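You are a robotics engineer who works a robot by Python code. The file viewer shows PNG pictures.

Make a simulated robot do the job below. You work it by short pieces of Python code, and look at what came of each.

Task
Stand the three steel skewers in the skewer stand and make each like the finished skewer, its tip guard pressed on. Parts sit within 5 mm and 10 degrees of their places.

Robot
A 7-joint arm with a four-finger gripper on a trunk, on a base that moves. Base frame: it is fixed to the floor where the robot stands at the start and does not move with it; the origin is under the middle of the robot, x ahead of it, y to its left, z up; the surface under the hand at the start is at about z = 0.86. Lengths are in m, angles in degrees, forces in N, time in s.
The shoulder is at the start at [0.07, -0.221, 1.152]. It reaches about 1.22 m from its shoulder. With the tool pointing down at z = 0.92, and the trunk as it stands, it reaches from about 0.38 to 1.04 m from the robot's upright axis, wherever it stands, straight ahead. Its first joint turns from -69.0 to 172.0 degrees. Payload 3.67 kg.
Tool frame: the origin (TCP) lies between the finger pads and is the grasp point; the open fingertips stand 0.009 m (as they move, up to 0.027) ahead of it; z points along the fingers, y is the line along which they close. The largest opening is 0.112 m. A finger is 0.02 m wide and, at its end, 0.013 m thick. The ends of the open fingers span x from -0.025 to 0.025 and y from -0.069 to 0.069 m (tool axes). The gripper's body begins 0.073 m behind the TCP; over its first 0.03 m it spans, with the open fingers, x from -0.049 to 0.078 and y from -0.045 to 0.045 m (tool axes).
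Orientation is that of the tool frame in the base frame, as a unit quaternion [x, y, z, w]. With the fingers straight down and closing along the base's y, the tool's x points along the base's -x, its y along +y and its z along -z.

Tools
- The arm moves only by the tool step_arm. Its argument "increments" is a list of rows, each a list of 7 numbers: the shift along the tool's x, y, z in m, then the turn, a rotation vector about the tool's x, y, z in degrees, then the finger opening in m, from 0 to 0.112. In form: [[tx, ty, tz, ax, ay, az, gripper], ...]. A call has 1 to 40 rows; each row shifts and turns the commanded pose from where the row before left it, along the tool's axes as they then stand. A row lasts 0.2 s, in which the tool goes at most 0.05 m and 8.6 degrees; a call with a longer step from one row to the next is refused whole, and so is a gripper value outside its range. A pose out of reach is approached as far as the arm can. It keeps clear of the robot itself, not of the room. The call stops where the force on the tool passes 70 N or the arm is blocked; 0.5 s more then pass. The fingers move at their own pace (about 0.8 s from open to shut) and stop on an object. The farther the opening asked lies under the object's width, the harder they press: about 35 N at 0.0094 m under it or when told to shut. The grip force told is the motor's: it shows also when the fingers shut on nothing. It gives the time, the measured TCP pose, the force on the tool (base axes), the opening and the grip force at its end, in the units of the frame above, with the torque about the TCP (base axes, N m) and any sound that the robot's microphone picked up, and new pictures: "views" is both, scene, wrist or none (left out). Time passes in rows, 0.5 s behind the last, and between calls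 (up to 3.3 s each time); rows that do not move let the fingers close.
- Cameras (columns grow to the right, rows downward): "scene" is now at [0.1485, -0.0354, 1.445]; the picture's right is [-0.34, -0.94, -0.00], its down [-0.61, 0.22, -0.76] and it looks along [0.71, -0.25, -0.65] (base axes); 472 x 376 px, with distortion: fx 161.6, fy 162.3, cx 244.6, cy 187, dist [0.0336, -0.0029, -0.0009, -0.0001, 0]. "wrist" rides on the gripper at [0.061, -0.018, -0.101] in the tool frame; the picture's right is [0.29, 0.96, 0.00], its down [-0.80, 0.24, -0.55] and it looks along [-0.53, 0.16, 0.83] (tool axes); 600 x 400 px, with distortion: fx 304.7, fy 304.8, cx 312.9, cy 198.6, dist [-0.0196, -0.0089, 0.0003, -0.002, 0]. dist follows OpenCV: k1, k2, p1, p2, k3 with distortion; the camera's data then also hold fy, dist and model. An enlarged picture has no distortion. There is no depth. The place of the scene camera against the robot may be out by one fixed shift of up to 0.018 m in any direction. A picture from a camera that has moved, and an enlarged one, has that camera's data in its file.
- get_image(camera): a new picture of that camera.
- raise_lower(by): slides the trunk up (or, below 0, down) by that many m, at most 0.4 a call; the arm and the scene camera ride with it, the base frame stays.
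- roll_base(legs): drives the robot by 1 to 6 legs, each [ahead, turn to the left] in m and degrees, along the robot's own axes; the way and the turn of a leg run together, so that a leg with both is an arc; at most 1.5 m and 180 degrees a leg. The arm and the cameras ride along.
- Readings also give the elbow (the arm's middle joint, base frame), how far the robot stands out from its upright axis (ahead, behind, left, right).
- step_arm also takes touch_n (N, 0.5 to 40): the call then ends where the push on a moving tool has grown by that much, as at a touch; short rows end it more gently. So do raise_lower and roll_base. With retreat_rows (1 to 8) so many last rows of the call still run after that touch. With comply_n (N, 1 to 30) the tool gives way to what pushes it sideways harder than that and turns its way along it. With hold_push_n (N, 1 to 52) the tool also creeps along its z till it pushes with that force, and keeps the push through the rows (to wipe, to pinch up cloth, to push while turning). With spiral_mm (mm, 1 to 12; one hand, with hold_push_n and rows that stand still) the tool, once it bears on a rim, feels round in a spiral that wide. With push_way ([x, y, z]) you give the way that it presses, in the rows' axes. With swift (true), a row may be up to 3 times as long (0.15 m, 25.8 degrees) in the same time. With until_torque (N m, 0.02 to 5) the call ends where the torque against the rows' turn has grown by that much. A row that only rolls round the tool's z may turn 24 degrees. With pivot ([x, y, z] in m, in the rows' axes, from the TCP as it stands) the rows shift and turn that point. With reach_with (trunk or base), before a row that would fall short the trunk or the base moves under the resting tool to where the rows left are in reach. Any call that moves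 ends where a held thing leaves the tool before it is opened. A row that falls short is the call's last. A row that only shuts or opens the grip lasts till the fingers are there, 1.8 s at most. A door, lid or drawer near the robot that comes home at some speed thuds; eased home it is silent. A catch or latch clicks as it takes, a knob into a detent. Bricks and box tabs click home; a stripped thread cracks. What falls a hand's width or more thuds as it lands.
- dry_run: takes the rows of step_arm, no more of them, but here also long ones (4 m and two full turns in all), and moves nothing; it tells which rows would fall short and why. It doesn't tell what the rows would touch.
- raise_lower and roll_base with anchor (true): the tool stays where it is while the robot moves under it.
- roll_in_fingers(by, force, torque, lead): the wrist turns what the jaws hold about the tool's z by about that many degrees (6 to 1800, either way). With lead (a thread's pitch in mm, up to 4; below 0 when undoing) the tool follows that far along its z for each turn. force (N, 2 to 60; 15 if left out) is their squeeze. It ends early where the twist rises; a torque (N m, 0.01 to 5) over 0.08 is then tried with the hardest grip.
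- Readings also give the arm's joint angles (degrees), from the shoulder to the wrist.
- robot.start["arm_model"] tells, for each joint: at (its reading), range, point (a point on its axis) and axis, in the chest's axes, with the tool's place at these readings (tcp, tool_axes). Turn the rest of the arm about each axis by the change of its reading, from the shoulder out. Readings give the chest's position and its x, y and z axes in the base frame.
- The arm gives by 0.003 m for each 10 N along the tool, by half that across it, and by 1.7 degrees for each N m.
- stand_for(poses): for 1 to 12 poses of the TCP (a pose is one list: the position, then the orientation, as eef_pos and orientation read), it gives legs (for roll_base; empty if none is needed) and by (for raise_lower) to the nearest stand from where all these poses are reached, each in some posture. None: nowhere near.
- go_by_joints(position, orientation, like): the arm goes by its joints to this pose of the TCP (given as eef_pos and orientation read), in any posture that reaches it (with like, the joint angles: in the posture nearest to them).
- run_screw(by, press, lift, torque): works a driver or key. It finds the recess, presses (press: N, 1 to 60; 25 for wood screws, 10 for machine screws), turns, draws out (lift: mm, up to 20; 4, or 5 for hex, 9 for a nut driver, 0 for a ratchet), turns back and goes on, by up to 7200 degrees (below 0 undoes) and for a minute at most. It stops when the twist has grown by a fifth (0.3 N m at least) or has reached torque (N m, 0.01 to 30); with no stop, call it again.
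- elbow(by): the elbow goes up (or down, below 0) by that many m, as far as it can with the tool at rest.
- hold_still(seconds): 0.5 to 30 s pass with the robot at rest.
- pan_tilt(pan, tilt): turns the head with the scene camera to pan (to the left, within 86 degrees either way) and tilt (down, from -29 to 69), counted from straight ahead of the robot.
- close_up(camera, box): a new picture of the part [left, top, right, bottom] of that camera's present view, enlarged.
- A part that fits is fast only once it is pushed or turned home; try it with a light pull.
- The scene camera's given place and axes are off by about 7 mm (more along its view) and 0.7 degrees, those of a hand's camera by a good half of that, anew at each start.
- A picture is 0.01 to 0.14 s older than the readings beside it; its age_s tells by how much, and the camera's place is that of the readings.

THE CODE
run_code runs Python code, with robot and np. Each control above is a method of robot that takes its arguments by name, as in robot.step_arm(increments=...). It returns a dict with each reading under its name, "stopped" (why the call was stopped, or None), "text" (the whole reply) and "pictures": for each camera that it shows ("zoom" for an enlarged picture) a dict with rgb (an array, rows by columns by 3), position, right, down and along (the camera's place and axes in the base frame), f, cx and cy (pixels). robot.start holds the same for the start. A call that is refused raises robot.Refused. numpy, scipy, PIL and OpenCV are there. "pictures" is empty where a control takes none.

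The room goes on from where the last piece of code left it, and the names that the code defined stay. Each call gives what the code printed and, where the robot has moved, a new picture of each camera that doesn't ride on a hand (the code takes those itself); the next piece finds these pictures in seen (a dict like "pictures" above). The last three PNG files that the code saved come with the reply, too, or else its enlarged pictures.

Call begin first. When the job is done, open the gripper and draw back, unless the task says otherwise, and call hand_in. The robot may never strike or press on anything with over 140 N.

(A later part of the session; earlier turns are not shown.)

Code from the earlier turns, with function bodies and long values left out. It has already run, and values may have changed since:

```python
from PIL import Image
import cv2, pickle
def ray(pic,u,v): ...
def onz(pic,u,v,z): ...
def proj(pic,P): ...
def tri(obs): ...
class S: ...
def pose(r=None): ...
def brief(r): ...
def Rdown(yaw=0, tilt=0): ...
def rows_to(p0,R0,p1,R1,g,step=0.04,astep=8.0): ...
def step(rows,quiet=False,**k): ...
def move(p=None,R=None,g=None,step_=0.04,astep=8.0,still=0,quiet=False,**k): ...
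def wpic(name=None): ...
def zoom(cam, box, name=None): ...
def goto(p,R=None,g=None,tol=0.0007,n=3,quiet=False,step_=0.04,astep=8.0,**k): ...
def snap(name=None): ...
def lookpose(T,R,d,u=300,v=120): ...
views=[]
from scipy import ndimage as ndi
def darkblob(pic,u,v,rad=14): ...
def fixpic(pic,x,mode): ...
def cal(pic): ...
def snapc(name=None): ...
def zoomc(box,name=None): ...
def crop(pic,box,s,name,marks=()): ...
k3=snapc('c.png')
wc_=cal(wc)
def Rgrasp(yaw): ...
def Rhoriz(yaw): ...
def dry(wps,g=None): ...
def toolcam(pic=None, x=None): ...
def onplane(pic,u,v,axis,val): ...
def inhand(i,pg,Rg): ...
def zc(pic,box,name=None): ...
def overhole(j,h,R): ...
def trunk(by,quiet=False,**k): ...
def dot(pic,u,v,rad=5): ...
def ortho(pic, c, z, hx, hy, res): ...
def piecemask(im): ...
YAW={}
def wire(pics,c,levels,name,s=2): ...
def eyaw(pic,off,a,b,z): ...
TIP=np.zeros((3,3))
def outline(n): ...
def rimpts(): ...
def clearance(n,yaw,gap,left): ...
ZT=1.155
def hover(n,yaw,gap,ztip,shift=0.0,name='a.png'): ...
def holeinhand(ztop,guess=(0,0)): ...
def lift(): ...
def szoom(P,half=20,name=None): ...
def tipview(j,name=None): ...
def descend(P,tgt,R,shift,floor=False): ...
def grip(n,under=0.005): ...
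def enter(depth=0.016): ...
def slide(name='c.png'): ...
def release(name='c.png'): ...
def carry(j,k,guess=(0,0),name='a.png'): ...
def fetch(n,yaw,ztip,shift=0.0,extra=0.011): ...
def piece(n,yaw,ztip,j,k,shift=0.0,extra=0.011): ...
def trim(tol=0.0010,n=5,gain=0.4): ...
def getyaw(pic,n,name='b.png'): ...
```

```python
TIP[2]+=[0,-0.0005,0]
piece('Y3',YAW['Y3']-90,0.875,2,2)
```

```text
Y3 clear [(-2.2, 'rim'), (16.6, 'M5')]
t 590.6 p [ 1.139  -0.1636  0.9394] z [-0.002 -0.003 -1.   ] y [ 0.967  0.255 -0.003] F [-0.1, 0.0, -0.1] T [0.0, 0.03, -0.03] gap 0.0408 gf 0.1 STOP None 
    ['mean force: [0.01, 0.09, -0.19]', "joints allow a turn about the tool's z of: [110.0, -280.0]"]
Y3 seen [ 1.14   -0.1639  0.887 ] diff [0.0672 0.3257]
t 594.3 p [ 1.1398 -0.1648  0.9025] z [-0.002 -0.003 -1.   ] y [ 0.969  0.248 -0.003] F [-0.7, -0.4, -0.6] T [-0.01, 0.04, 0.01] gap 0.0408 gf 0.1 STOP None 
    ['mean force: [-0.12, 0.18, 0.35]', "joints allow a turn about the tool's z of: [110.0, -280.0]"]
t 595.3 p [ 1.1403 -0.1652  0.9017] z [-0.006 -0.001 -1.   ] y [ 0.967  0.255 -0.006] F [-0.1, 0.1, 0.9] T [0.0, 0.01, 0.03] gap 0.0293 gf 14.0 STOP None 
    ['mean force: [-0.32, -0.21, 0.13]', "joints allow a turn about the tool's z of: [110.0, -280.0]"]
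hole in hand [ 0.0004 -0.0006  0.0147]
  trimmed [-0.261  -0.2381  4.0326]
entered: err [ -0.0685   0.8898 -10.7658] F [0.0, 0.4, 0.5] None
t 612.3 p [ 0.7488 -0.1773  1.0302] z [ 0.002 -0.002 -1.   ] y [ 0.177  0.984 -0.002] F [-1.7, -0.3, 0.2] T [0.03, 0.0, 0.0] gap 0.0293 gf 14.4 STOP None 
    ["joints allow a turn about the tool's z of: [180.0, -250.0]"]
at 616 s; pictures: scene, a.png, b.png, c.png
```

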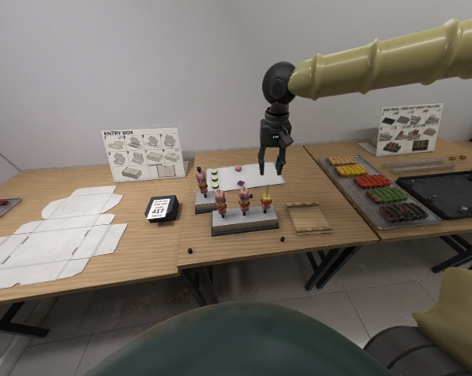

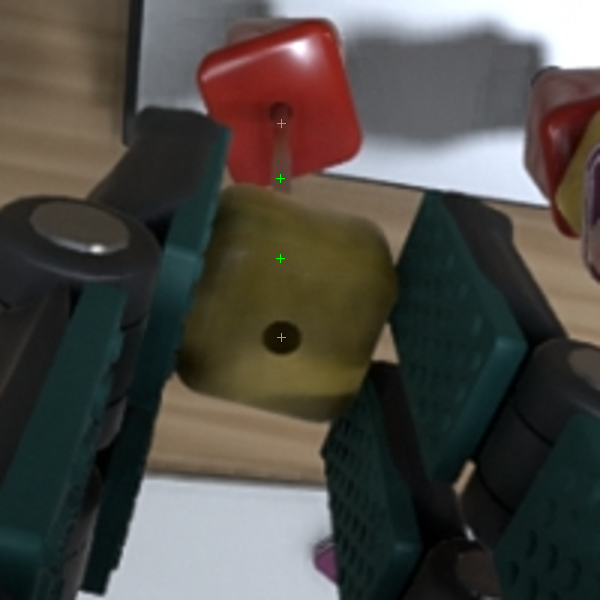

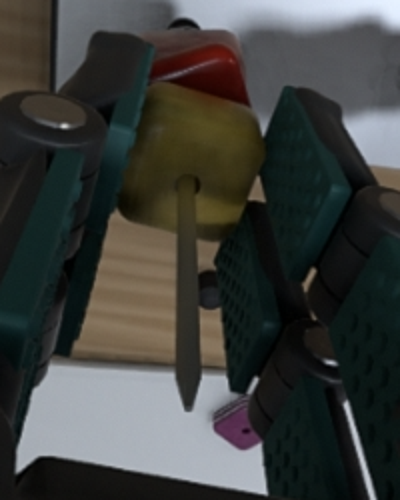

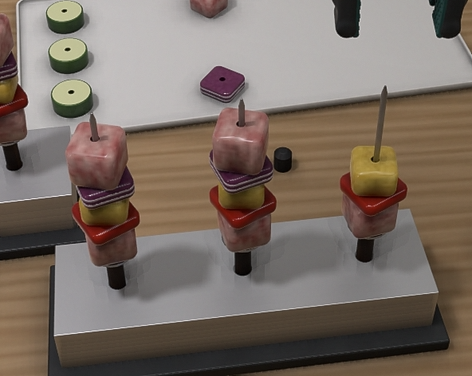

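```python
piece('O1',YAW['O1'],0.868,2,3,shift=-0.011,extra=0.010)
```

```text
O1 clear [(-3.2, 'rim'), (67.2, 'M5')]
t 621.0 p [ 1.0086 -0.116   0.9362] z [ 0.002 -0.001 -1.   ] y [0.649 0.76  0.001] F [-0.4, 0.6, 0.6] T [-0.01, -0.01, 0.0] gap 0.0427 gf 0.2 STOP None 
    ['mean force: [-0.32, 0.33, -0.1]', "joints allow a turn about the tool's z of: [140.0, -260.0]"]
O1 seen [ 0.9992 -0.1091  0.878 ] diff [-0.0061  0.3875]
t 624.8 p [ 1.0064 -0.1179  0.893 ] z [ 0.001  0.002 -1.   ] y [0.651 0.759 0.002] F [-0.9, 0.3, -0.9] T [-0.01, 0.01, -0.02] gap 0.0427 gf 0.0 STOP None 
    ['mean force: [-0.18, -0.41, 0.12]', "joints allow a turn about the tool's z of: [140.0, -260.0]"]
t 625.8 p [ 1.0067 -0.1182  0.8928] z [ 0.001  0.002 -1.   ] y [0.651 0.759 0.002] F [-0.4, 1.0, -0.2] T [0.02, -0.01, 0.01] gap 0.0333 gf 15.7 STOP None 
    ['mean force: [0.24, -0.02, 0.26]', "joints allow a turn about the tool's z of: [140.0, -260.0]"]
hole in hand [ 0.0117 -0.0005  0.0148]
  trimmed [ 0.9323 -0.3081  4.8789]
entered: err [ -0.8124   0.0992 -11.4439] F [-0.5, 0.1, -0.1] None
t 637.8 p [ 0.76   -0.1736  1.0432] z [ 0.002  0.002 -1.   ] y [-0.258  0.966  0.002] F [-0.1, -0.1, -0.1] T [-0.01, -0.02, 0.0] gap 0.0333 gf 15.6 STOP None 
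    ["joints allow a turn about the tool's z of: [200.0, -230.0]"]
at 642 s; pictures: scene, a.png, b.png, c.png
```

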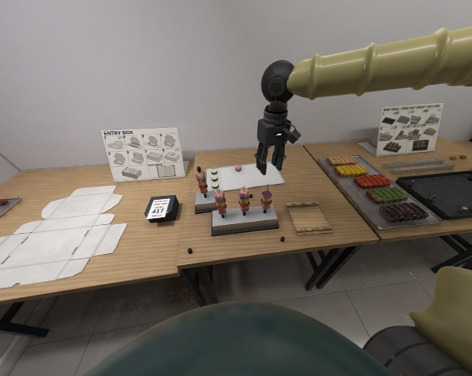

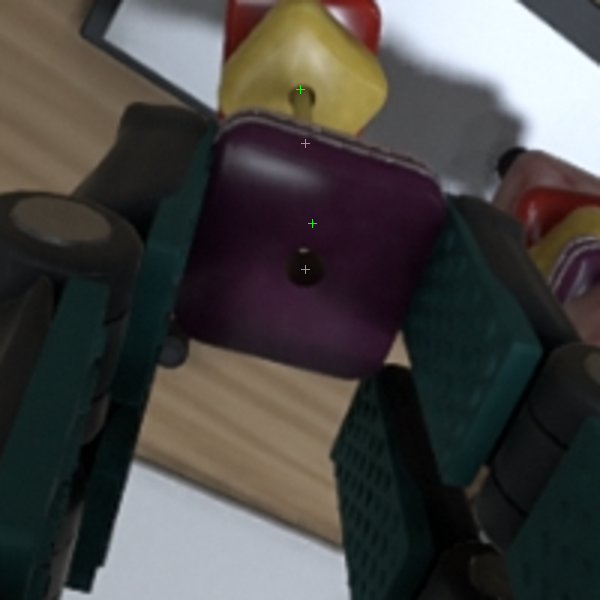

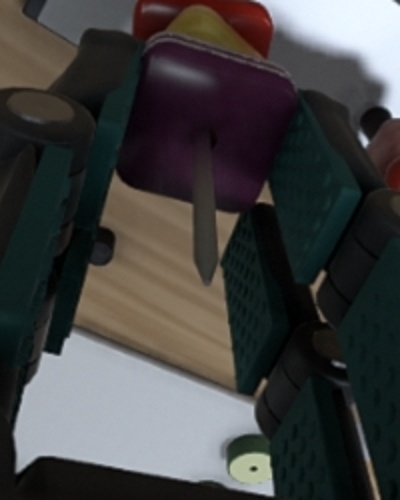

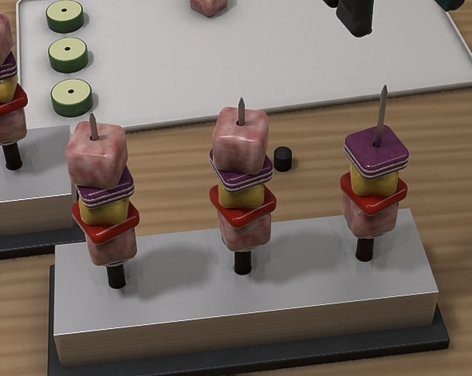

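```python
piece('M5',YAW['M5'],0.878,2,4)
```

```text
M5 clear [(4.4, 'rim'), (85.6, 'Z3')]
t 647.5 p [ 1.1285 -0.1133  0.9444] z [ 0.006  0.002 -1.   ] y [-0.675  0.738 -0.002] F [0.3, -0.2, -0.9] T [0.0, -0.01, 0.02] gap 0.0422 gf 0.1 STOP None 
    ['mean force: [0.25, -0.19, 0.1]', "joints allow a turn about the tool's z of: [220.0, -170.0]"]
M5 seen [ 1.13   -0.1132  0.8945] diff [ 1.1346 -0.1664]
t 651.3 p [ 1.1298 -0.112   0.9049] z [ 0.002 -0.006 -1.   ] y [-0.675  0.738 -0.006] F [0.5, 0.2, 0.8] T [0.0, -0.03, -0.02] gap 0.0422 gf 0.0 STOP None 
    ['mean force: [-0.05, -0.15, -0.47]', "joints allow a turn about the tool's z of: [220.0, -170.0]"]
t 652.3 p [ 1.13   -0.1123  0.9046] z [ 0.002 -0.006 -1.   ] y [-0.675  0.738 -0.006] F [0.0, -0.2, 0.7] T [0.01, 0.02, -0.01] gap 0.0312 gf 15.3 STOP None 
    ['mean force: [0.06, -0.07, 0.1]', "joints allow a turn about the tool's z of: [220.0, -170.0]"]
hole in hand [-0.0001 -0.0006  0.0101]
  trimmed [-1.2337 -0.5392  5.6314]
entered: err [ -1.22    -0.3612 -11.07  ] F [0.0, 0.1, -0.1] None
t 666.9 p [ 0.7466 -0.1779  1.0686] z [-0.002 -0.002 -1.   ] y [ 0.341  0.94  -0.002] F [-0.4, 0.3, 0.1] T [-0.04, 0.0, -0.02] gap 0.0312 gf 15.0 STOP None 
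    ["joints allow a turn about the tool's z of: [170.0, -260.0]"]
at 671 s; pictures: scene, a.png, b.png, c.png
```

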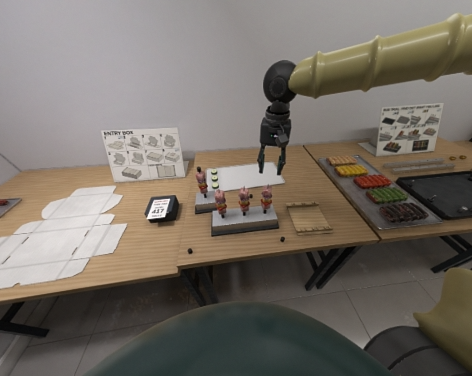

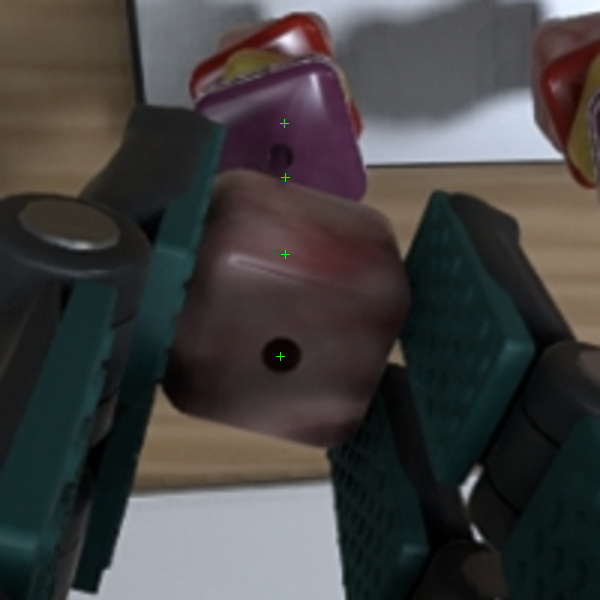

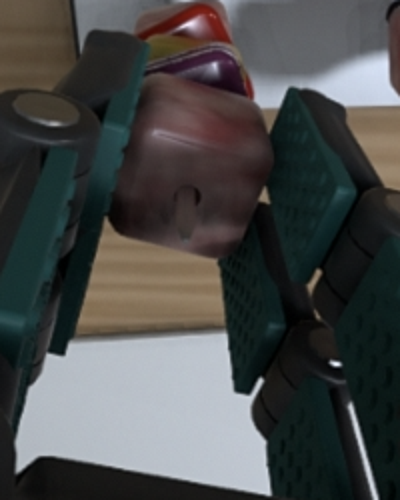

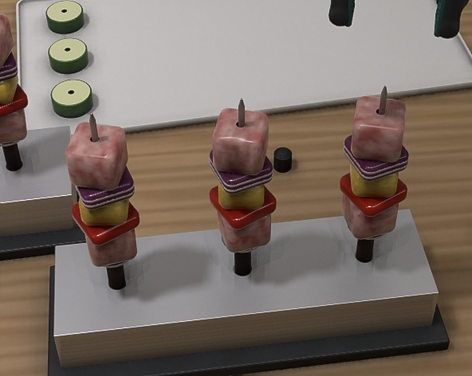

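```python
GB=np.array([0.8963,-0.1469,0.869])
R=Rdown(90)
move([0.9,-0.18,ZT],R,g=0.05,quiet=True)
goto(GB+[0,0,0.12],R,n=0); a=snapc(); u,v=proj(a,GB)[0]; za=zc(a,[u-45,v-30,u+45,v+30],'a.png'); print(proj(za,GB))
goto(GB+[0,-0.035,0.06],R,n=0); b=snapc(); u,v=proj(b,GB)[0]; zb=zc(b,[u-45,v-30,u+45,v+30],'b.png'); print(proj(zb,GB))
Image.fromarray(b['rgb']).save('c.png')
```

```text
t 675.6 p [ 0.8979 -0.1491  0.9901] z [-0.001 -0.004 -1.   ] y [-1.     0.003  0.001] F [0.7, -0.1, 0.7] T [0.0, 0.01, 0.03] gap 0.0501 gf 0.1 STOP None 
    ['mean force: [0.27, 0.08, -0.39]', "joints allow a turn about the tool's z of: [270.0, -140.0]"]
[[301.5046 201.5768]]
t 676.6 p [ 0.8954 -0.1802  0.9279] z [-0.001  0.001 -1.   ] y [-1.    -0.003  0.001] F [-0.2, 0.0, 0.1] T [0.01, -0.01, -0.07] gap 0.0501 gf 0.1 STOP None 
    ['mean force: [0.17, 0.3, -0.39]', "joints allow a turn about the tool's z of: [280.0, -140.0]"]
[[306.1387 203.1958]]
at 677 s; pictures: scene, a.png, b.png, c.png
```

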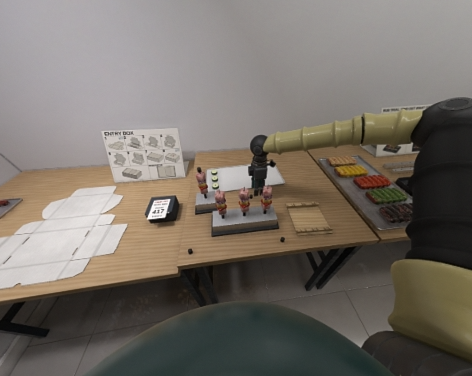

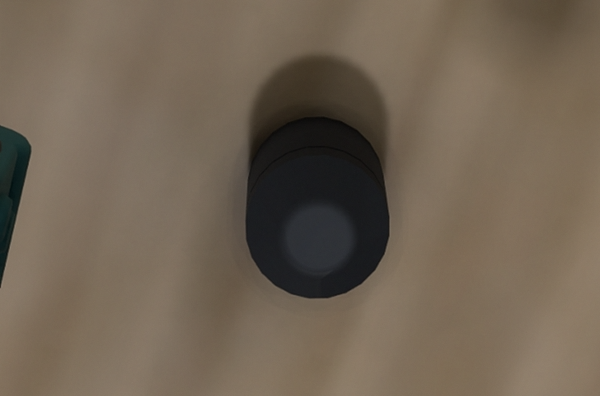

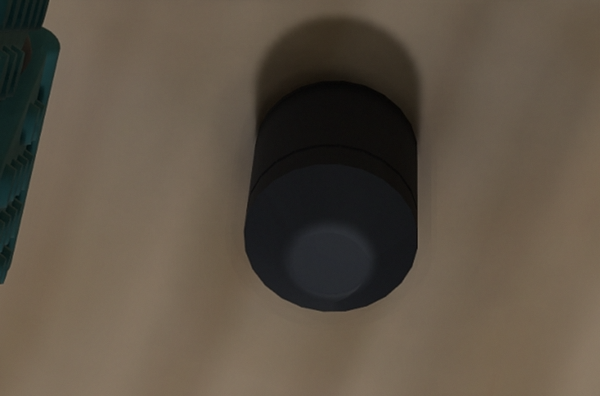

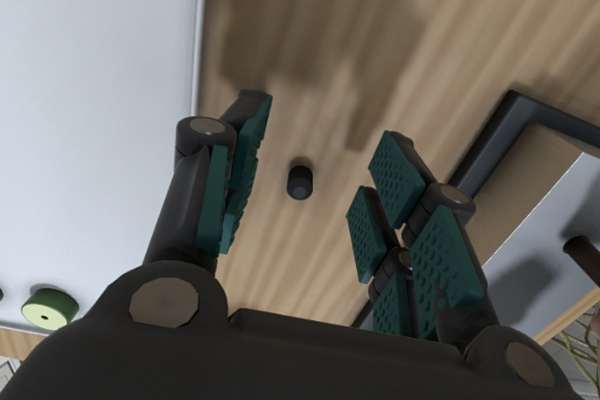

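```python
Pt,e=tri([(za,319,239),(zb,330,261)]); print(Pt,e)
print('dia',142/za['f']*np.dot(Pt-za['position'],za['along']),172/zb['f']*np.dot(Pt-zb['position'],zb['along']))
for z in (0.857,0.859,0.861): print(z,proj(zb,[Pt[0],Pt[1]-0.008,z]),proj(za,[Pt[0],Pt[1]-0.008,z]))
def armclear():
    p,R=pose(); wr=p+R.apply([0,0,-0.222]); el=np.array(S.last['elbow']); out=[]
    for T_ in list(TIP)+[np.array([0.884,0.077,1.083])]:
        d=el-wr; t=np.clip(np.dot(T_-wr,d)/np.dot(d,d),0,1); out.append(round(float(np.linalg.norm(wr+t*d-T_)),3))
    return el,out
print(armclear())
r=robot.elbow(by=0.2); S.last=r; print(armclear(), r['joint angles'])
```

```text
[ 0.8936 -0.1453  0.8753] [0.26, 0.26]
dia 0.01568024049494867 0.015733539405372584
0.857 [[356.1748  92.1674]] [[339.3572 124.7953]]
0.859 [[355.7246 101.9799]] [[339.7791 129.3878]]
0.861 [[355.2666 111.9628]] [[340.2072 134.0476]]
(array([ 0.6311, -0.5549,  1.3035]), [0.244, 0.187, 0.155, 0.266])
(array([ 0.6247, -0.3788,  1.4953]), [0.244, 0.187, 0.163, 0.266]) [134.6, 18.6, 21.8, 108.1, -46.1, -40.8, -49.2]
at 679 s; pictures: scene
```

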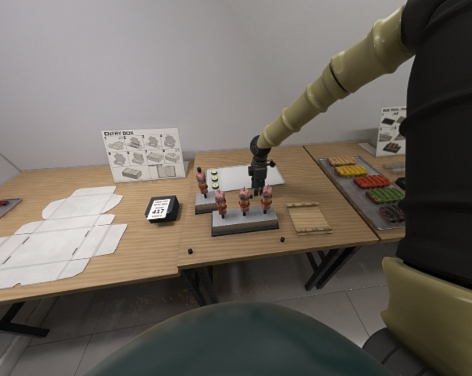

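```python
print(onz(za,319,239,0.880),onz(zb,330,261,0.880))
GB=np.array([0.8940,-0.1468,0.86])
R=Rdown(90)
goto(GB+[0,0,0.055],R,g=0.03,n=1,quiet=True)
goto(GB+[0,0,0.036],R,n=2,step_=0.005,touch_n=4)
crop(snapc(),[220,80,420,280],3,'a.png')
p,_=pose(); r=move([GB[0],GB[1],0.880],R,step_=0.001,touch_n=2.5)
ZTAB=pose()[0][2]; print('table touch',ZTAB)
p,_=pose(); move([GB[0],GB[1],p[2]+0.0025],R,still=1)
step([[0,0,0,0,0,0,0.019]]*2,quiet=True)
r=step([[0,0,0,0,0,0,0.004]]*4)
pg,Rg=pose()
w=snapc(); zg=zc(w,[260,120,360,220],'b.png')
```

```text
[ 0.8944 -0.1467  0.88  ] [ 0.894  -0.1483  0.88  ]
t 684.0 p [ 0.8926 -0.146   0.8946] z [ 0.001 -0.004 -1.   ] y [-1.    -0.    -0.001] F [0.6, -0.3, 0.6] T [-0.02, 0.02, 0.0] gap 0.0301 gf 0.0 STOP None 
    ['mean force: [-0.39, 0.03, 0.04]', "joints allow a turn about the tool's z of: [180.0, -140.0]"]
t 686.6 p [ 0.8934 -0.1458  0.8866] z [-0.004  0.001 -1.   ] y [-1.    -0.     0.004] F [0.5, 0.2, 1.1] T [-0.02, -0.02, 0.05] gap 0.0301 gf 0.1 STOP stopped in row 10: the force on the tool changed by as much as was asked; the commanded pose now lies on the row's line, as far along as the tool got 
    ["joints allow a turn about the tool's z of: [180.0, -140.0]", "stopped in row 10: the force on the tool changed by as much as was asked; the commanded pose now lies on the row's line, as far along as the tool got"]
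table touch 0.8866
t 687.2 p [ 0.8954 -0.1477  0.8888] z [-0.006  0.003 -1.   ] y [-1.     0.003  0.006] F [-0.2, -0.3, 1.0] T [0.03, -0.01, -0.01] gap 0.0301 gf 0.0 STOP None 
    ["joints allow a turn about the tool's z of: [180.0, -140.0]"]
t 689.5 p [ 0.8947 -0.148   0.891 ] z [ 0.004  0.001 -1.   ] y [-1.     0.003 -0.004] F [-0.7, -0.8, -0.9] T [0.04, -0.04, 0.0] gap 0.0109 gf 20.9 STOP None 
    ['mean force: [0.03, 0.07, -0.06]', "joints allow a turn about the tool's z of: [180.0, -140.0]"]
at 690 s; pictures: scene, a.png, b.png
```

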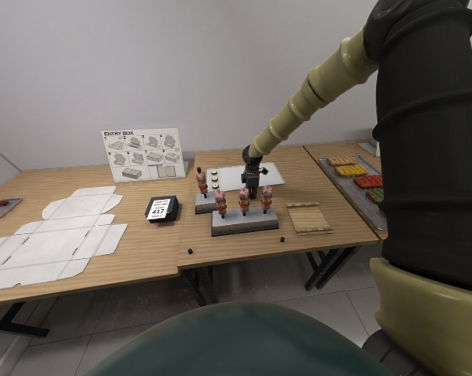

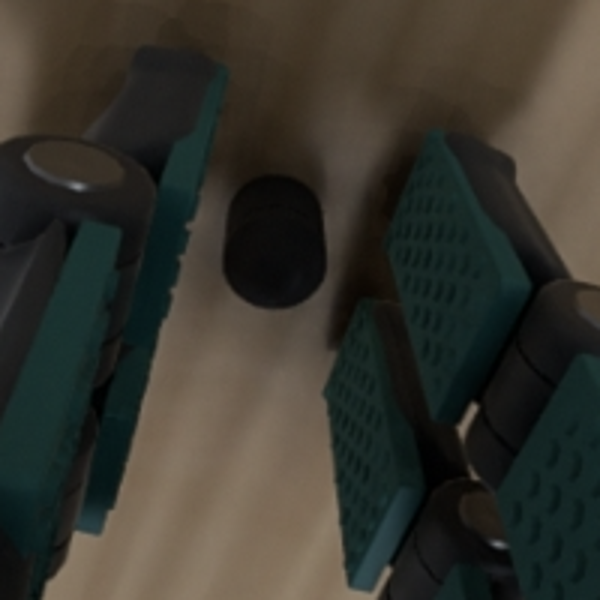

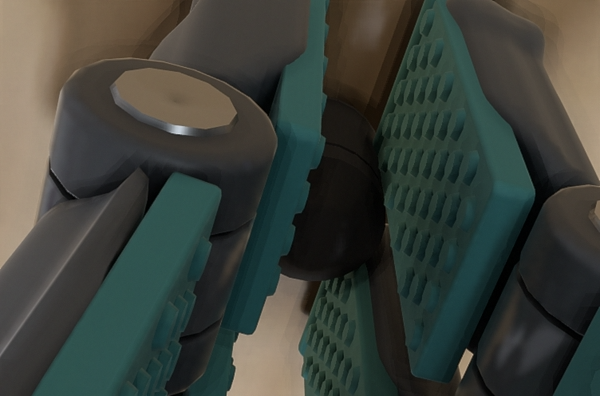

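```python
r=step([[0,0,0,0,0,0,0.0]]*3)
def carry_guard(j):
    S.zbot=pg[2]-0.860; S.HB=np.array([0,-0.0005,S.zbot]); S.j=j; S.gap=S.last['finger_gap']
    lift(); R=Rdown(0); S.R=R
    move([TIP[j][0],TIP[j][1],ZT],R,quiet=True)
    assert abs(S.last['finger_gap']-S.gap)<0.002
    goto(TIP[j]+[0,0,0.018]-R.apply(S.HB),R,n=0,quiet=True)
    goto(TIP[j]+[0,0,0.007]-R.apply(S.HB),R,tol=0.001,n=1,quiet=True,step_=0.006)
    trim(0.0007)
    w=snapc(); zg=zc(w,[265,80,365,200]); im=zg['rgb'].copy(); p,Rm=pose()
    for P in (TIP[j],TIP[j]-[0,0,0.022],p+Rm.apply(S.HB),p+Rm.apply(S.HB-[0,0,0.02])):
        uu,vv=proj(zg,P)[0]; cv2.drawMarker(im,(int(round(uu)),int(round(vv))),(0,255,0),cv2.MARKER_CROSS,11,1)
    Image.fromarray(im).save('a.png')
    zs=szoom(TIP[j],half=12); crop(zs,[156,100,316,260],4,'b.png'); return zs
zs=carry_guard(1)
```

```text
t 690.3 p [ 0.8949 -0.1483  0.8906] z [ 0.001  0.001 -1.   ] y [-1.     0.003 -0.001] F [-0.4, 0.1, -0.6] T [0.0, -0.02, -0.04] gap 0.0109 gf 34.9 STOP None 
    ['mean force: [-0.41, 0.2, 0.07]', "joints allow a turn about the tool's z of: [180.0, -140.0]"]
  trimmed [-0.0163  0.1314  5.9295]
at 700 s; pictures: scene, a.png, b.png
```

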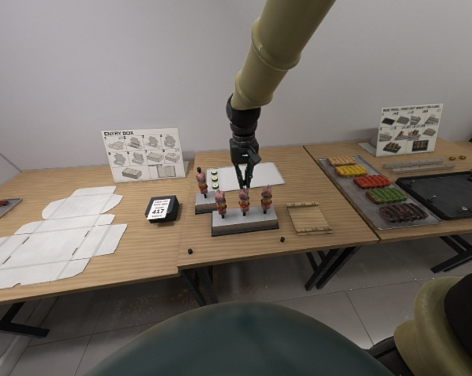

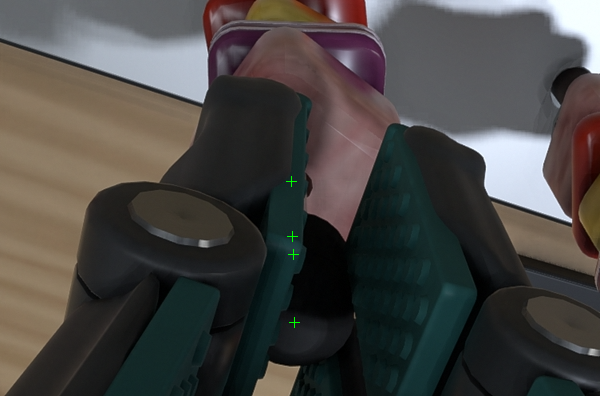

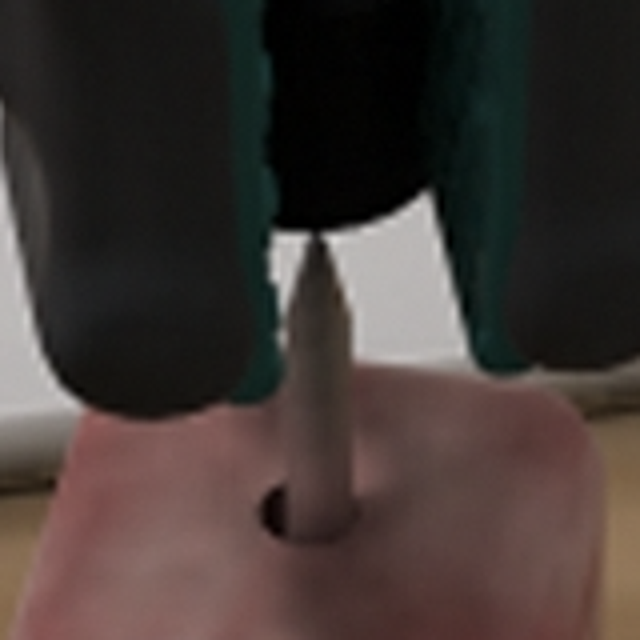

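```python
def gerr():
    p,Rm=pose(); return (p+Rm.apply(S.HB)-TIP[S.j])*1000
r=trunk(-0.020,touch_n=3); print(gerr())
zs=szoom(TIP[1],half=12); crop(zs,[156,100,316,260],4,'b.png')
```

```text
t 702.0 p [ 0.7491 -0.0891  1.0939] z [-0.002  0.002 -1.   ] y [-0.002  1.     0.002] F [0.3, 0.1, 0.0] T [-0.03, 0.03, 0.0] gap 0.0109 gf 34.8 STOP the force on the tool changed by as much as was asked; the commanded pose is now the measured one 
    ['heard: snap', 'stopped: the force on the tool changed by as much as was asked; the commanded pose is now the measured one']
[ -0.6163   0.1314 -13.6705]
at 702 s; pictures: scene, b.png
```

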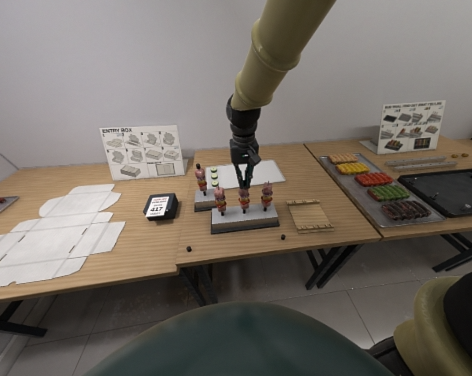

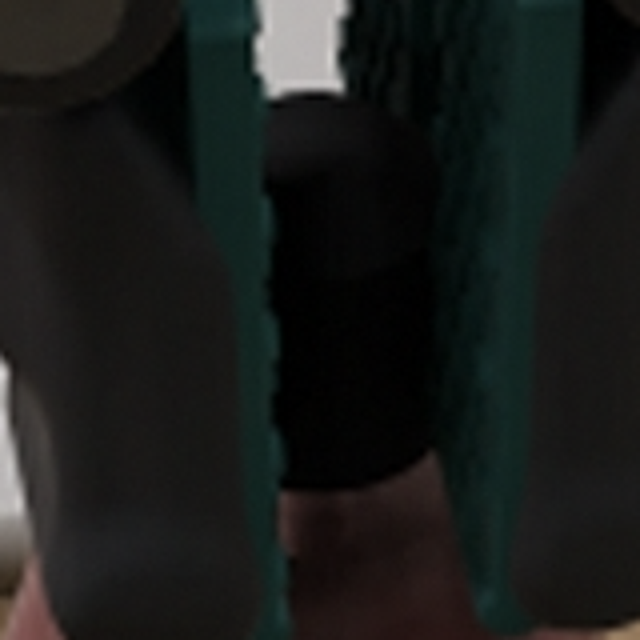

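```python
p,Rm=pose()
r=move(p-[0,0,0.005],step_=0.0005,touch_n=8); print(gerr()); pseat=pose()[0]
z_a=szoom(TIP[1]-[0,0,0.07],half=28,name='a.png')
r=move(pseat+[0,0,0.006],step_=0.001,touch_n=6,still=3); print(gerr())
z_b=szoom(TIP[1]-[0,0,0.07],half=28,name='b.png')
```

```text
t 704.1 p [ 0.749  -0.089   1.0939] z [-0.002  0.002 -1.   ] y [-0.002  1.     0.002] F [-0.5, -1.2, 1.0] T [-0.05, 0.03, 0.0] gap 0.0109 gf 34.7 STOP stopped in row 8: the force on the tool changed by as much as was asked; the commanded pose now lies on the row's line, as far along as the tool got 
    ["joints allow a turn about the tool's z of: [50.0, -250.0]", "stopped in row 8: the force on the tool changed by as much as was asked; the commanded pose now lies on the row's line, as far along as the tool got"]
[ -0.7163   0.2314 -13.6705]
t 706.0 p [ 0.7502 -0.0893  1.1005] z [-0.004  0.002 -1.   ] y [-0.002  1.     0.002] F [-0.3, 0.5, -1.8] T [-0.06, 0.07, 0.01] gap 0.0109 gf 34.7 STOP None 
    ['mean force: [-0.42, -0.12, -0.85]', "joints allow a turn about the tool's z of: [50.0, -250.0]"]
[ 0.4217 -0.0686 -7.0703]
at 706 s; pictures: scene, a.png, b.png
```

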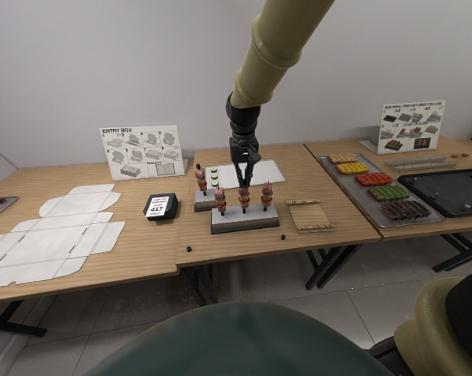

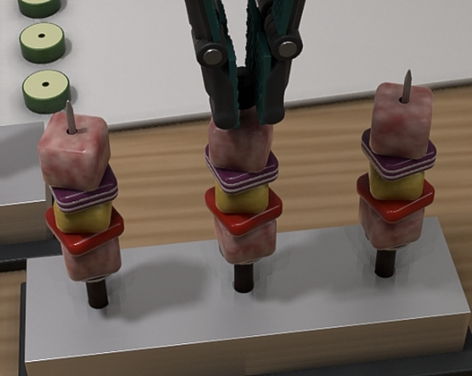

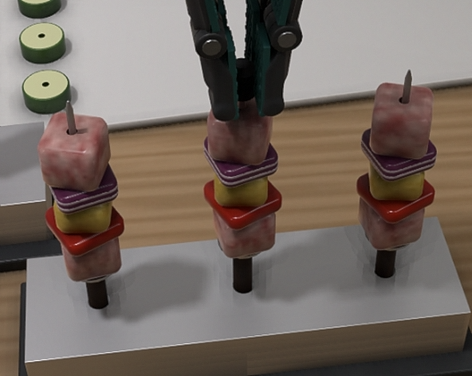

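```python
def setdown_release():
    axy=(TIP[S.j]-S.R.apply(S.HB))[:2]
    r=move([*axy,pseat[2]-0.003],step_=0.001,touch_n=4); print(gerr())
    step([[0,0,0,0,0,0,0.032]]*3,quiet=True)
    p,_=pose(); move(p+[0,0,0.03],step_=0.01,quiet=True); move([p[0],p[1],ZT],quiet=True)
    if abs(1.171-S.last['chest position'][2])>0.004: trunk(1.171-S.last['chest position'][2],quiet=True)
    return szoom(TIP[1]-[0,0,0.06],half=32,name='a.png')
setdown_release()
print(tri([(k3,320,268),(wc_,471,114),(cal(views[6]),383,198),(cal(views[5]),469,72)]))
GC=tri([(k3,320,268),(wc_,471,114),(cal(views[6]),383,198),(cal(views[5]),469,72)])[0]
R=Rdown(20)
move([GC[0],GC[1],ZT+0.01],R,quiet=True)
dry([([GC[0],GC[1],0.885],R)])
```

```text
t 708.4 p [ 0.7501 -0.09    1.0952] z [-0.002  0.002 -1.   ] y [-0.002  1.     0.002] F [0.3, -0.7, -1.3] T [-0.07, 0.05, 0.0] gap 0.0109 gf 34.8 STOP stopped in row 9: the force on the tool changed by as much as was asked; the commanded pose now lies on the row's line, as far along as the tool got 
    ["joints allow a turn about the tool's z of: [50.0, -250.0]", "stopped in row 9: the force on the tool changed by as much as was asked; the commanded pose now lies on the row's line, as far along as the tool got"]
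[  0.3837  -0.7686 -12.3705]
(array([ 0.636 , -0.2288,  0.8675]), [0.16, 0.7, 1.48, 1.27])
every row is in reach
at 713 s; pictures: scene, a.png
```

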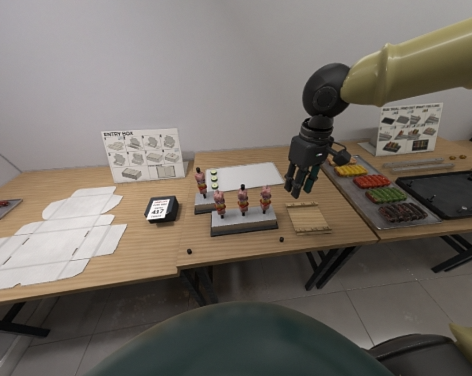

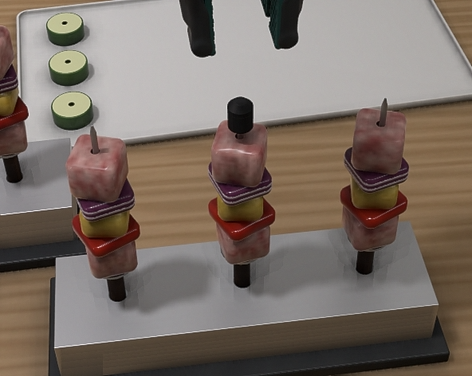

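```python
def seeguard(G,name='a.png'):
    w=snapc(); u,v=proj(w,[G[0],G[1],0.870])[0]; z=zc(w,[u-45,v-30,u+45,v+30])
    g=z['rgb'].astype(float); m=(g.max(2)<70)&(g[...,0]-g[...,2]<9); m=ndi.binary_opening(m,iterations=3)
    lab,n=ndi.label(ndi.binary_fill_holes(m)); k=lab[198,300]
    im=z['rgb'].copy()
    c=ndi.center_of_mass(lab==k); P=onz(z,c[1],c[0],0.8685)
    t=np.linspace(0,2*np.pi,40)
    for h,rr in ((0.860,0.008),(0.876,0.008),(0.880,0.004)):
        cv2.polylines(im,[proj(z,np.stack([P[0]+rr*np.cos(t),P[1]+rr*np.sin(t),h+0*t],1)).astype(np.int32)],True,(0,255,0),1)
    Image.fromarray(im).save(name); print('guard at',P); return P
r=move([GC[0],GC[1],0.93],R,g=0.032,step_=0.02,touch_n=5); print(armclear())
P=seeguard(GC)
zs=zoom('scene',[225,140,345,255],'b.png')
```

```text
t 723.4 p [ 0.6347 -0.227   0.9286] z [-0.007 -0.007 -1.   ] y [-0.344  0.939 -0.005] F [0.2, -0.8, 0.3] T [0.03, 0.0, 0.02] gap 0.0324 gf 0.1 STOP None 
    ["joints allow a turn about the tool's z of: [240.0, -220.0]"]
(array([ 0.507 , -0.5836,  1.4446]), [0.265, 0.192, 0.141, 0.397])
guard at [ 0.6364 -0.2268  0.8685]
at 723 s; pictures: scene, a.png, b.png
```

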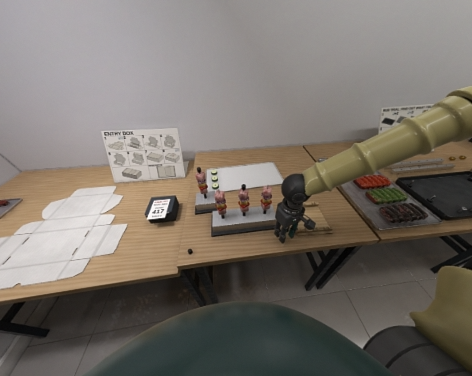

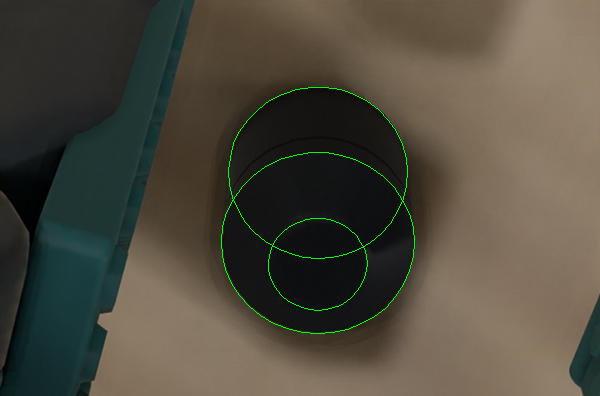

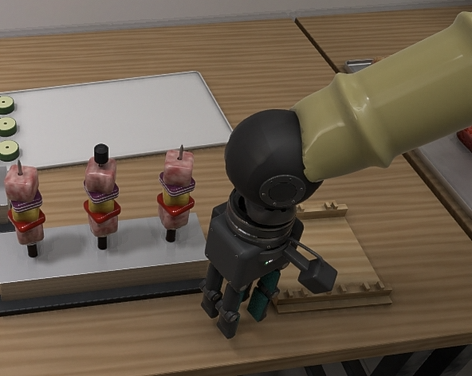

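```python
def grab_guard(P,R):
    global pg,Rg
    goto([P[0],P[1],0.912],R,n=1,quiet=True,touch_n=5)
    r=goto([P[0],P[1],0.8905],R,n=2,step_=0.005,touch_n=4)
    assert pose()[0][2]<0.894
    step([[0,0,0,0,0,0,0.019]]*2,quiet=True)
    step([[0,0,0,0,0,0,0.005]]*3,quiet=True)
    r=step([[0,0,0,0,0,0,0.0]]*3)
    pg,Rg=pose(); assert 0.009<r['finger_gap']<0.0125
grab_guard(P,R)
zs=carry_guard(2)
```

```text
t 728.6 p [ 0.6372 -0.2259  0.8908] z [ 0.002  0.    -1.   ] y [-0.343  0.939 -0.   ] F [0.5, 0.1, 0.8] T [0.0, 0.03, -0.03] gap 0.0324 gf 0.1 STOP None 
    ['mean force: [0.22, -0.47, 0.17]', "joints allow a turn about the tool's z of: [110.0, -230.0]"]
t 731.2 p [ 0.6373 -0.2274  0.8901] z [ 0.002  0.002 -1.   ] y [-0.343  0.939  0.002] F [-0.3, 0.3, 0.5] T [-0.02, -0.03, -0.01] gap 0.0124 gf 22.9 STOP None 
    ['mean force: [-0.03, 0.23, -0.18]', "joints allow a turn about the tool's z of: [110.0, -230.0]"]
  trimmed [0.2568 0.3795 6.8287]
at 738 s; pictures: scene, a.png, b.png
```

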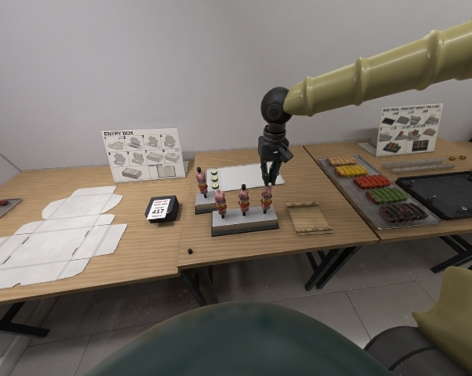

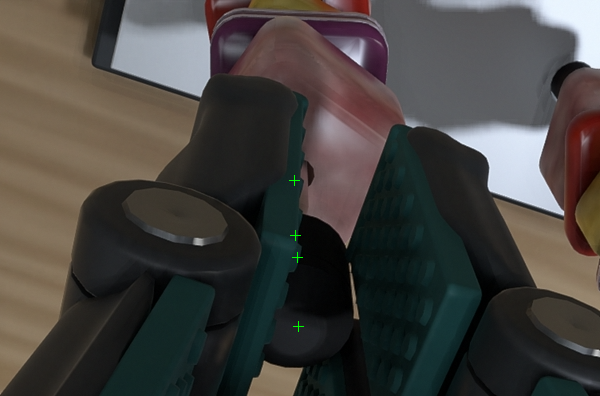

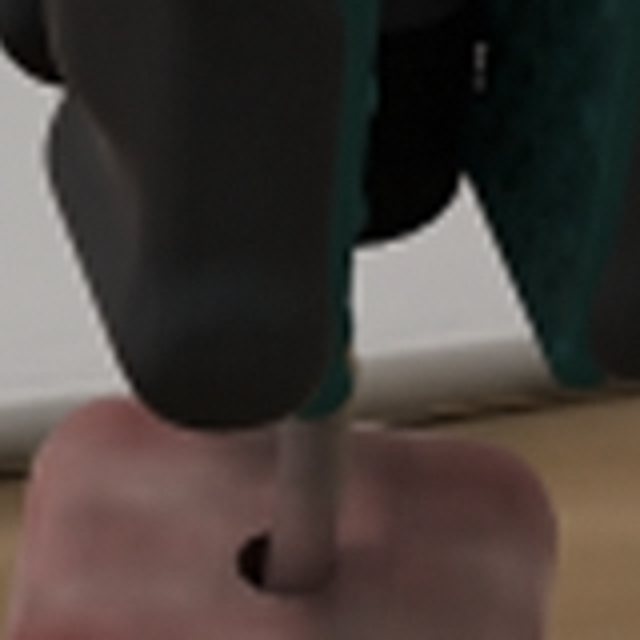

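```python
brief(S.last)
def press_guard():
    global pseat
    r=trunk(-0.024,touch_n=3); e=gerr(); print(e)
    if e[2]>-8:
        zs=szoom(TIP[S.j],half=12,name='b.png'); return False
    p,Rm=pose()
    r=move(p-[0,0,0.006],step_=0.0005,touch_n=8); print(gerr()); pseat=pose()[0]
    szoom(TIP[1]-[0,0,0.07],half=28,name='b.png')
    r=move(pseat+[0,0,0.006],step_=0.001,touch_n=6,still=3); print(gerr())
    szoom(TIP[1]-[0,0,0.07],half=28,name='c.png'); return True
print(press_guard())
```

```text
t 737.9 p [ 0.7478 -0.1779  1.1143] z [ 0.  0. -1.] y [-0.002  1.     0.   ] F [0.6, 0.1, 0.2] T [-0.01, 0.01, 0.01] gap 0.0121 gf 23.1 STOP None 
    ['mean force: [0.34, -0.26, -0.25]', "joints allow a turn about the tool's z of: [180.0, -240.0]"]
t 740.0 p [ 0.748  -0.1795  1.0938] z [ 0.  0. -1.] y [-0.002  1.     0.   ] F [-1.0, 0.1, 1.2] T [-0.02, 0.04, 0.02] gap 0.0121 gf 22.8 STOP the force on the tool changed by as much as was asked; the commanded pose is now the measured one 
    ['heard: snap', 'stopped: the force on the tool changed by as much as was asked; the commanded pose is now the measured one']
[  0.4568  -1.2205 -13.6713]
t 742.8 p [ 0.7474 -0.1785  1.0943] z [ 0.  0. -1.] y [-0.002  1.     0.   ] F [-0.6, 0.4, 2.1] T [0.0, 0.06, 0.0] gap 0.0121 gf 22.9 STOP stopped in row 11: the force on the tool changed by as much as was asked; the commanded pose now lies on the row's line, as far along as the tool got 
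    ["joints allow a turn about the tool's z of: [180.0, -240.0]", "stopped in row 11: the force on the tool changed by as much as was asked; the commanded pose now lies on the row's line, as far along as the tool got"]
[ -0.1432  -0.2205 -13.1713]
t 744.8 p [ 0.7477 -0.1786  1.0993] z [ 0.  0. -1.] y [-0.002  1.     0.   ] F [0.1, -0.1, -2.3] T [0.01, 0.04, 0.0] gap 0.0121 gf 23.2 STOP None 
    ['mean force: [-0.31, 0.1, -1.61]', "joints allow a turn about the tool's z of: [180.0, -240.0]"]
[ 0.1568 -0.3205 -8.1713]
True
at 745 s; pictures: scene, b.png, c.png
```

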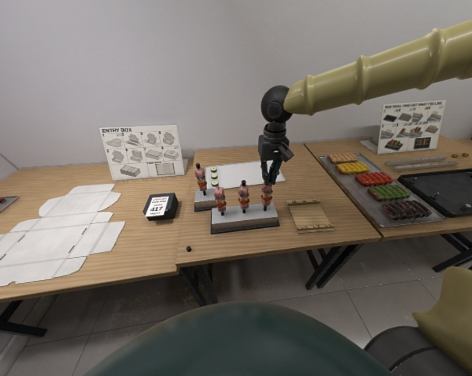

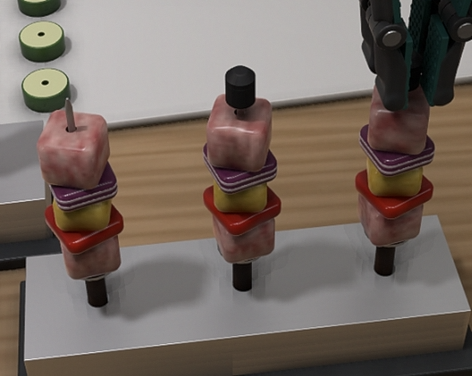

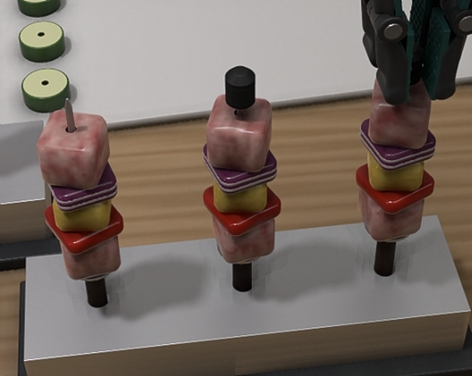

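```python
setdown_release()
GA=np.array([0.6457,0.1356,0.8689])
R=Rdown(0)
dry([([0.70,0.0,1.17],R),([GA[0],GA[1],1.17],R),([GA[0],GA[1],0.885],R)])
print(S.last['elbow'],S.last['joint angles'])
```

```text
t 747.1 p [ 0.7473 -0.1782  1.0942] z [ 0.  0. -1.] y [-0.002  1.     0.   ] F [-1.1, 0.2, 1.4] T [0.01, 0.05, 0.03] gap 0.0121 gf 23.2 STOP stopped in row 9: the force on the tool changed by as much as was asked; the commanded pose now lies on the row's line, as far along as the tool got 
    ["joints allow a turn about the tool's z of: [180.0, -240.0]", "stopped in row 9: the force on the tool changed by as much as was asked; the commanded pose now lies on the row's line, as far along as the tool got"]
[ -0.2432   0.0795 -13.2713]
every row is in reach
[0.4751, -0.5606, 1.498] [149.1, 42.8, 47.7, 122.3, -53.1, -74.7, 57.8]
at 751 s; pictures: scene, a.png
```

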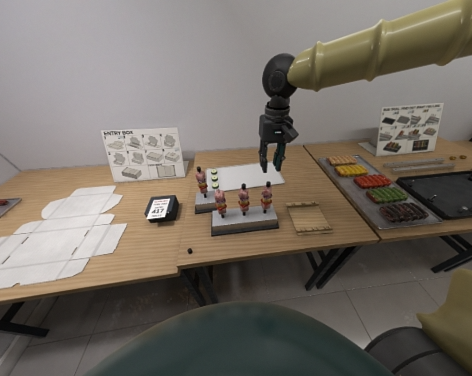

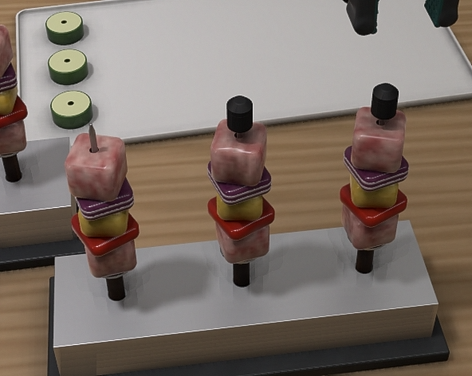

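```python
move([0.73,0.0,1.165],R,g=0.06,quiet=True)
z0=tipview(0,'c.png')
move([0.70,0.03,1.17],R,quiet=True)
move([GA[0],GA[1],1.17],R,g=0.032,quiet=True); print(armclear())
move([GA[0],GA[1],1.02],R,step_=0.03,quiet=True); print(armclear())
assert min(armclear()[1])>0.12
r=move([GA[0],GA[1],0.93],R,step_=0.02,touch_n=5); print(armclear())
P=seeguard(GA)
```

```text
305.12769741576085 300.10960118200217
(array([ 0.5479, -0.2862,  1.5933]), [0.36, 0.401, 0.441, 0.396])
(array([ 0.599 , -0.2206,  1.5595]), [0.239, 0.296, 0.352, 0.295])
t 763.0 p [0.6469 0.1348 0.9284] z [-0.004  0.004 -1.   ] y [-0.006  1.     0.004] F [0.0, -0.4, 0.3] T [0.01, -0.01, 0.01] gap 0.0324 gf 0.1 STOP None 
    ["joints allow a turn about the tool's z of: [70.0, -280.0]"]
(array([ 0.6275, -0.1684,  1.5269]), [0.182, 0.244, 0.308, 0.252])
guard at [0.6459 0.1367 0.8685]
at 763 s; pictures: scene, c.png, a.png
```

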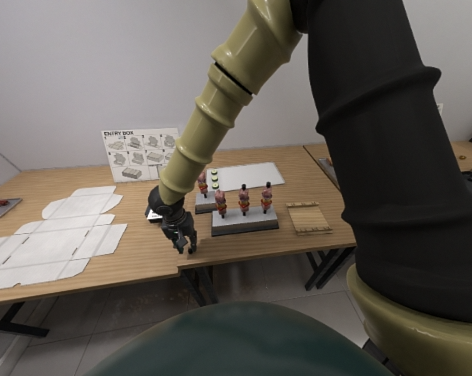

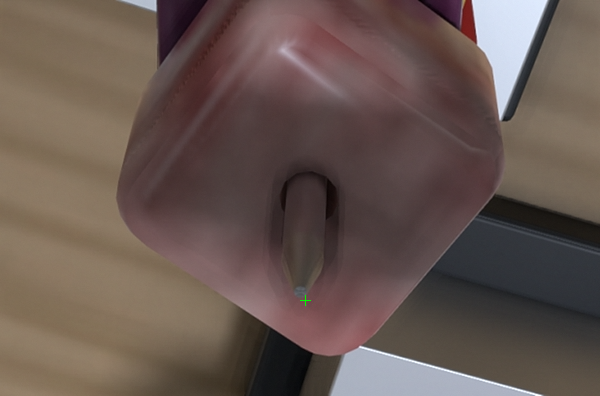

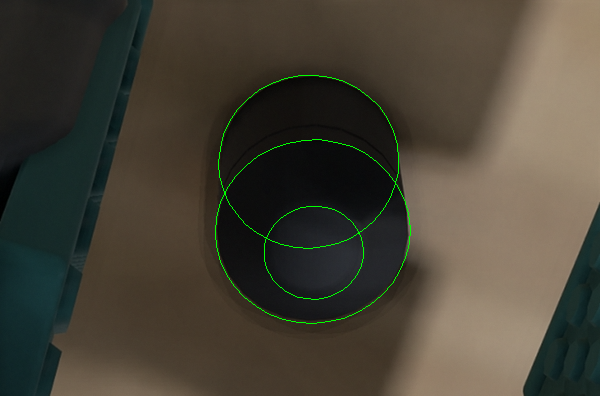

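```python
t=onz(z0,301,291,TIP[0][2]); print(t,TIP[0]); TIP[0]=(TIP[0]+t)/2
grab_guard(P,R)
zs=carry_guard(0)
```

```text
[0.7503 0.001  1.0776] [0.7511 0.0016 1.0776]
t 768.6 p [0.6463 0.1386 0.8916] z [ 0.  0. -1.] y [0.004 1.    0.   ] F [0.0, -0.9, 0.3] T [-0.02, 0.01, -0.01] gap 0.0324 gf 0.1 STOP None 
    ['mean force: [0.14, -0.14, 0.32]', "joints allow a turn about the tool's z of: [50.0, -280.0]"]
t 771.2 p [0.6467 0.1384 0.8912] z [-0.002  0.    -1.   ] y [ 0.004  1.    -0.   ] F [-0.7, 0.8, -0.6] T [-0.01, -0.01, -0.01] gap 0.0114 gf 20.9 STOP None 
    ['mean force: [0.02, -0.17, 0.34]', "joints allow a turn about the tool's z of: [50.0, -280.0]"]
  trimmed [ 0.5502 -0.0653  6.3914]
at 779 s; pictures: scene, a.png, b.png
```

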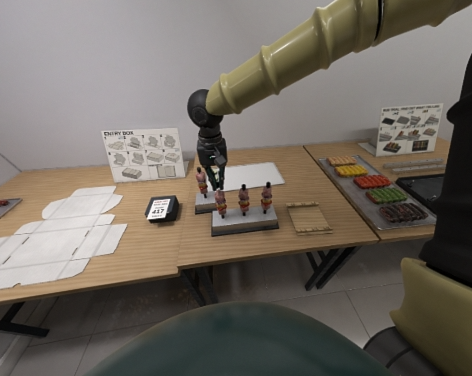

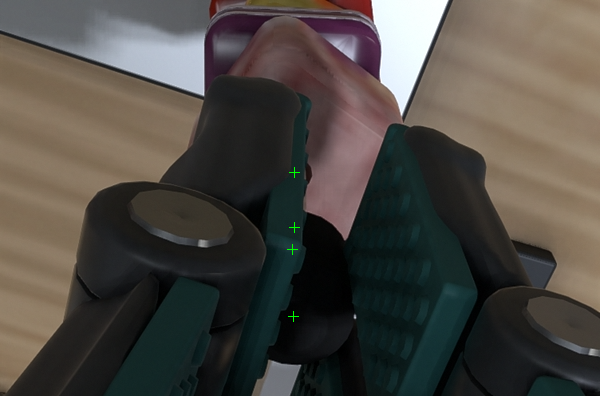

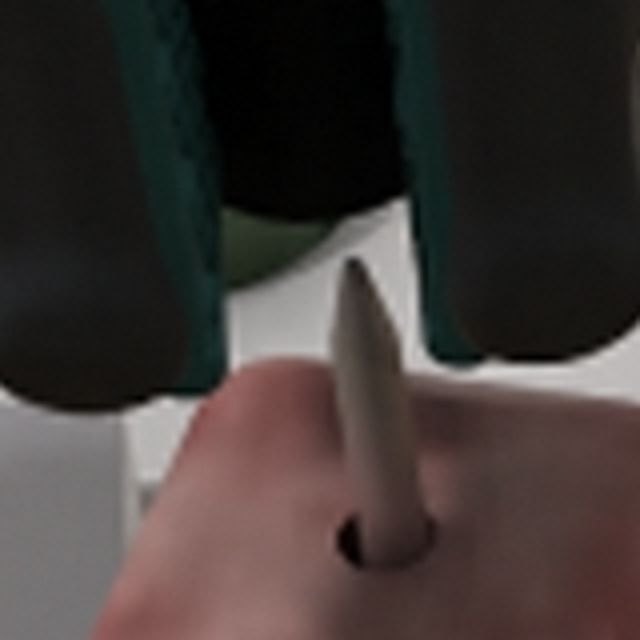

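```python
TIP[0]+=[-0.0007,-0.0016,-0.0008]
trim(0.0007)
zs=szoom(TIP[0],half=12); crop(zs,[156,100,316,260],4,'b.png')
```

```text
trimmed [-0.3488  0.1724  7.8925]
at 781 s; pictures: scene, b.png
```

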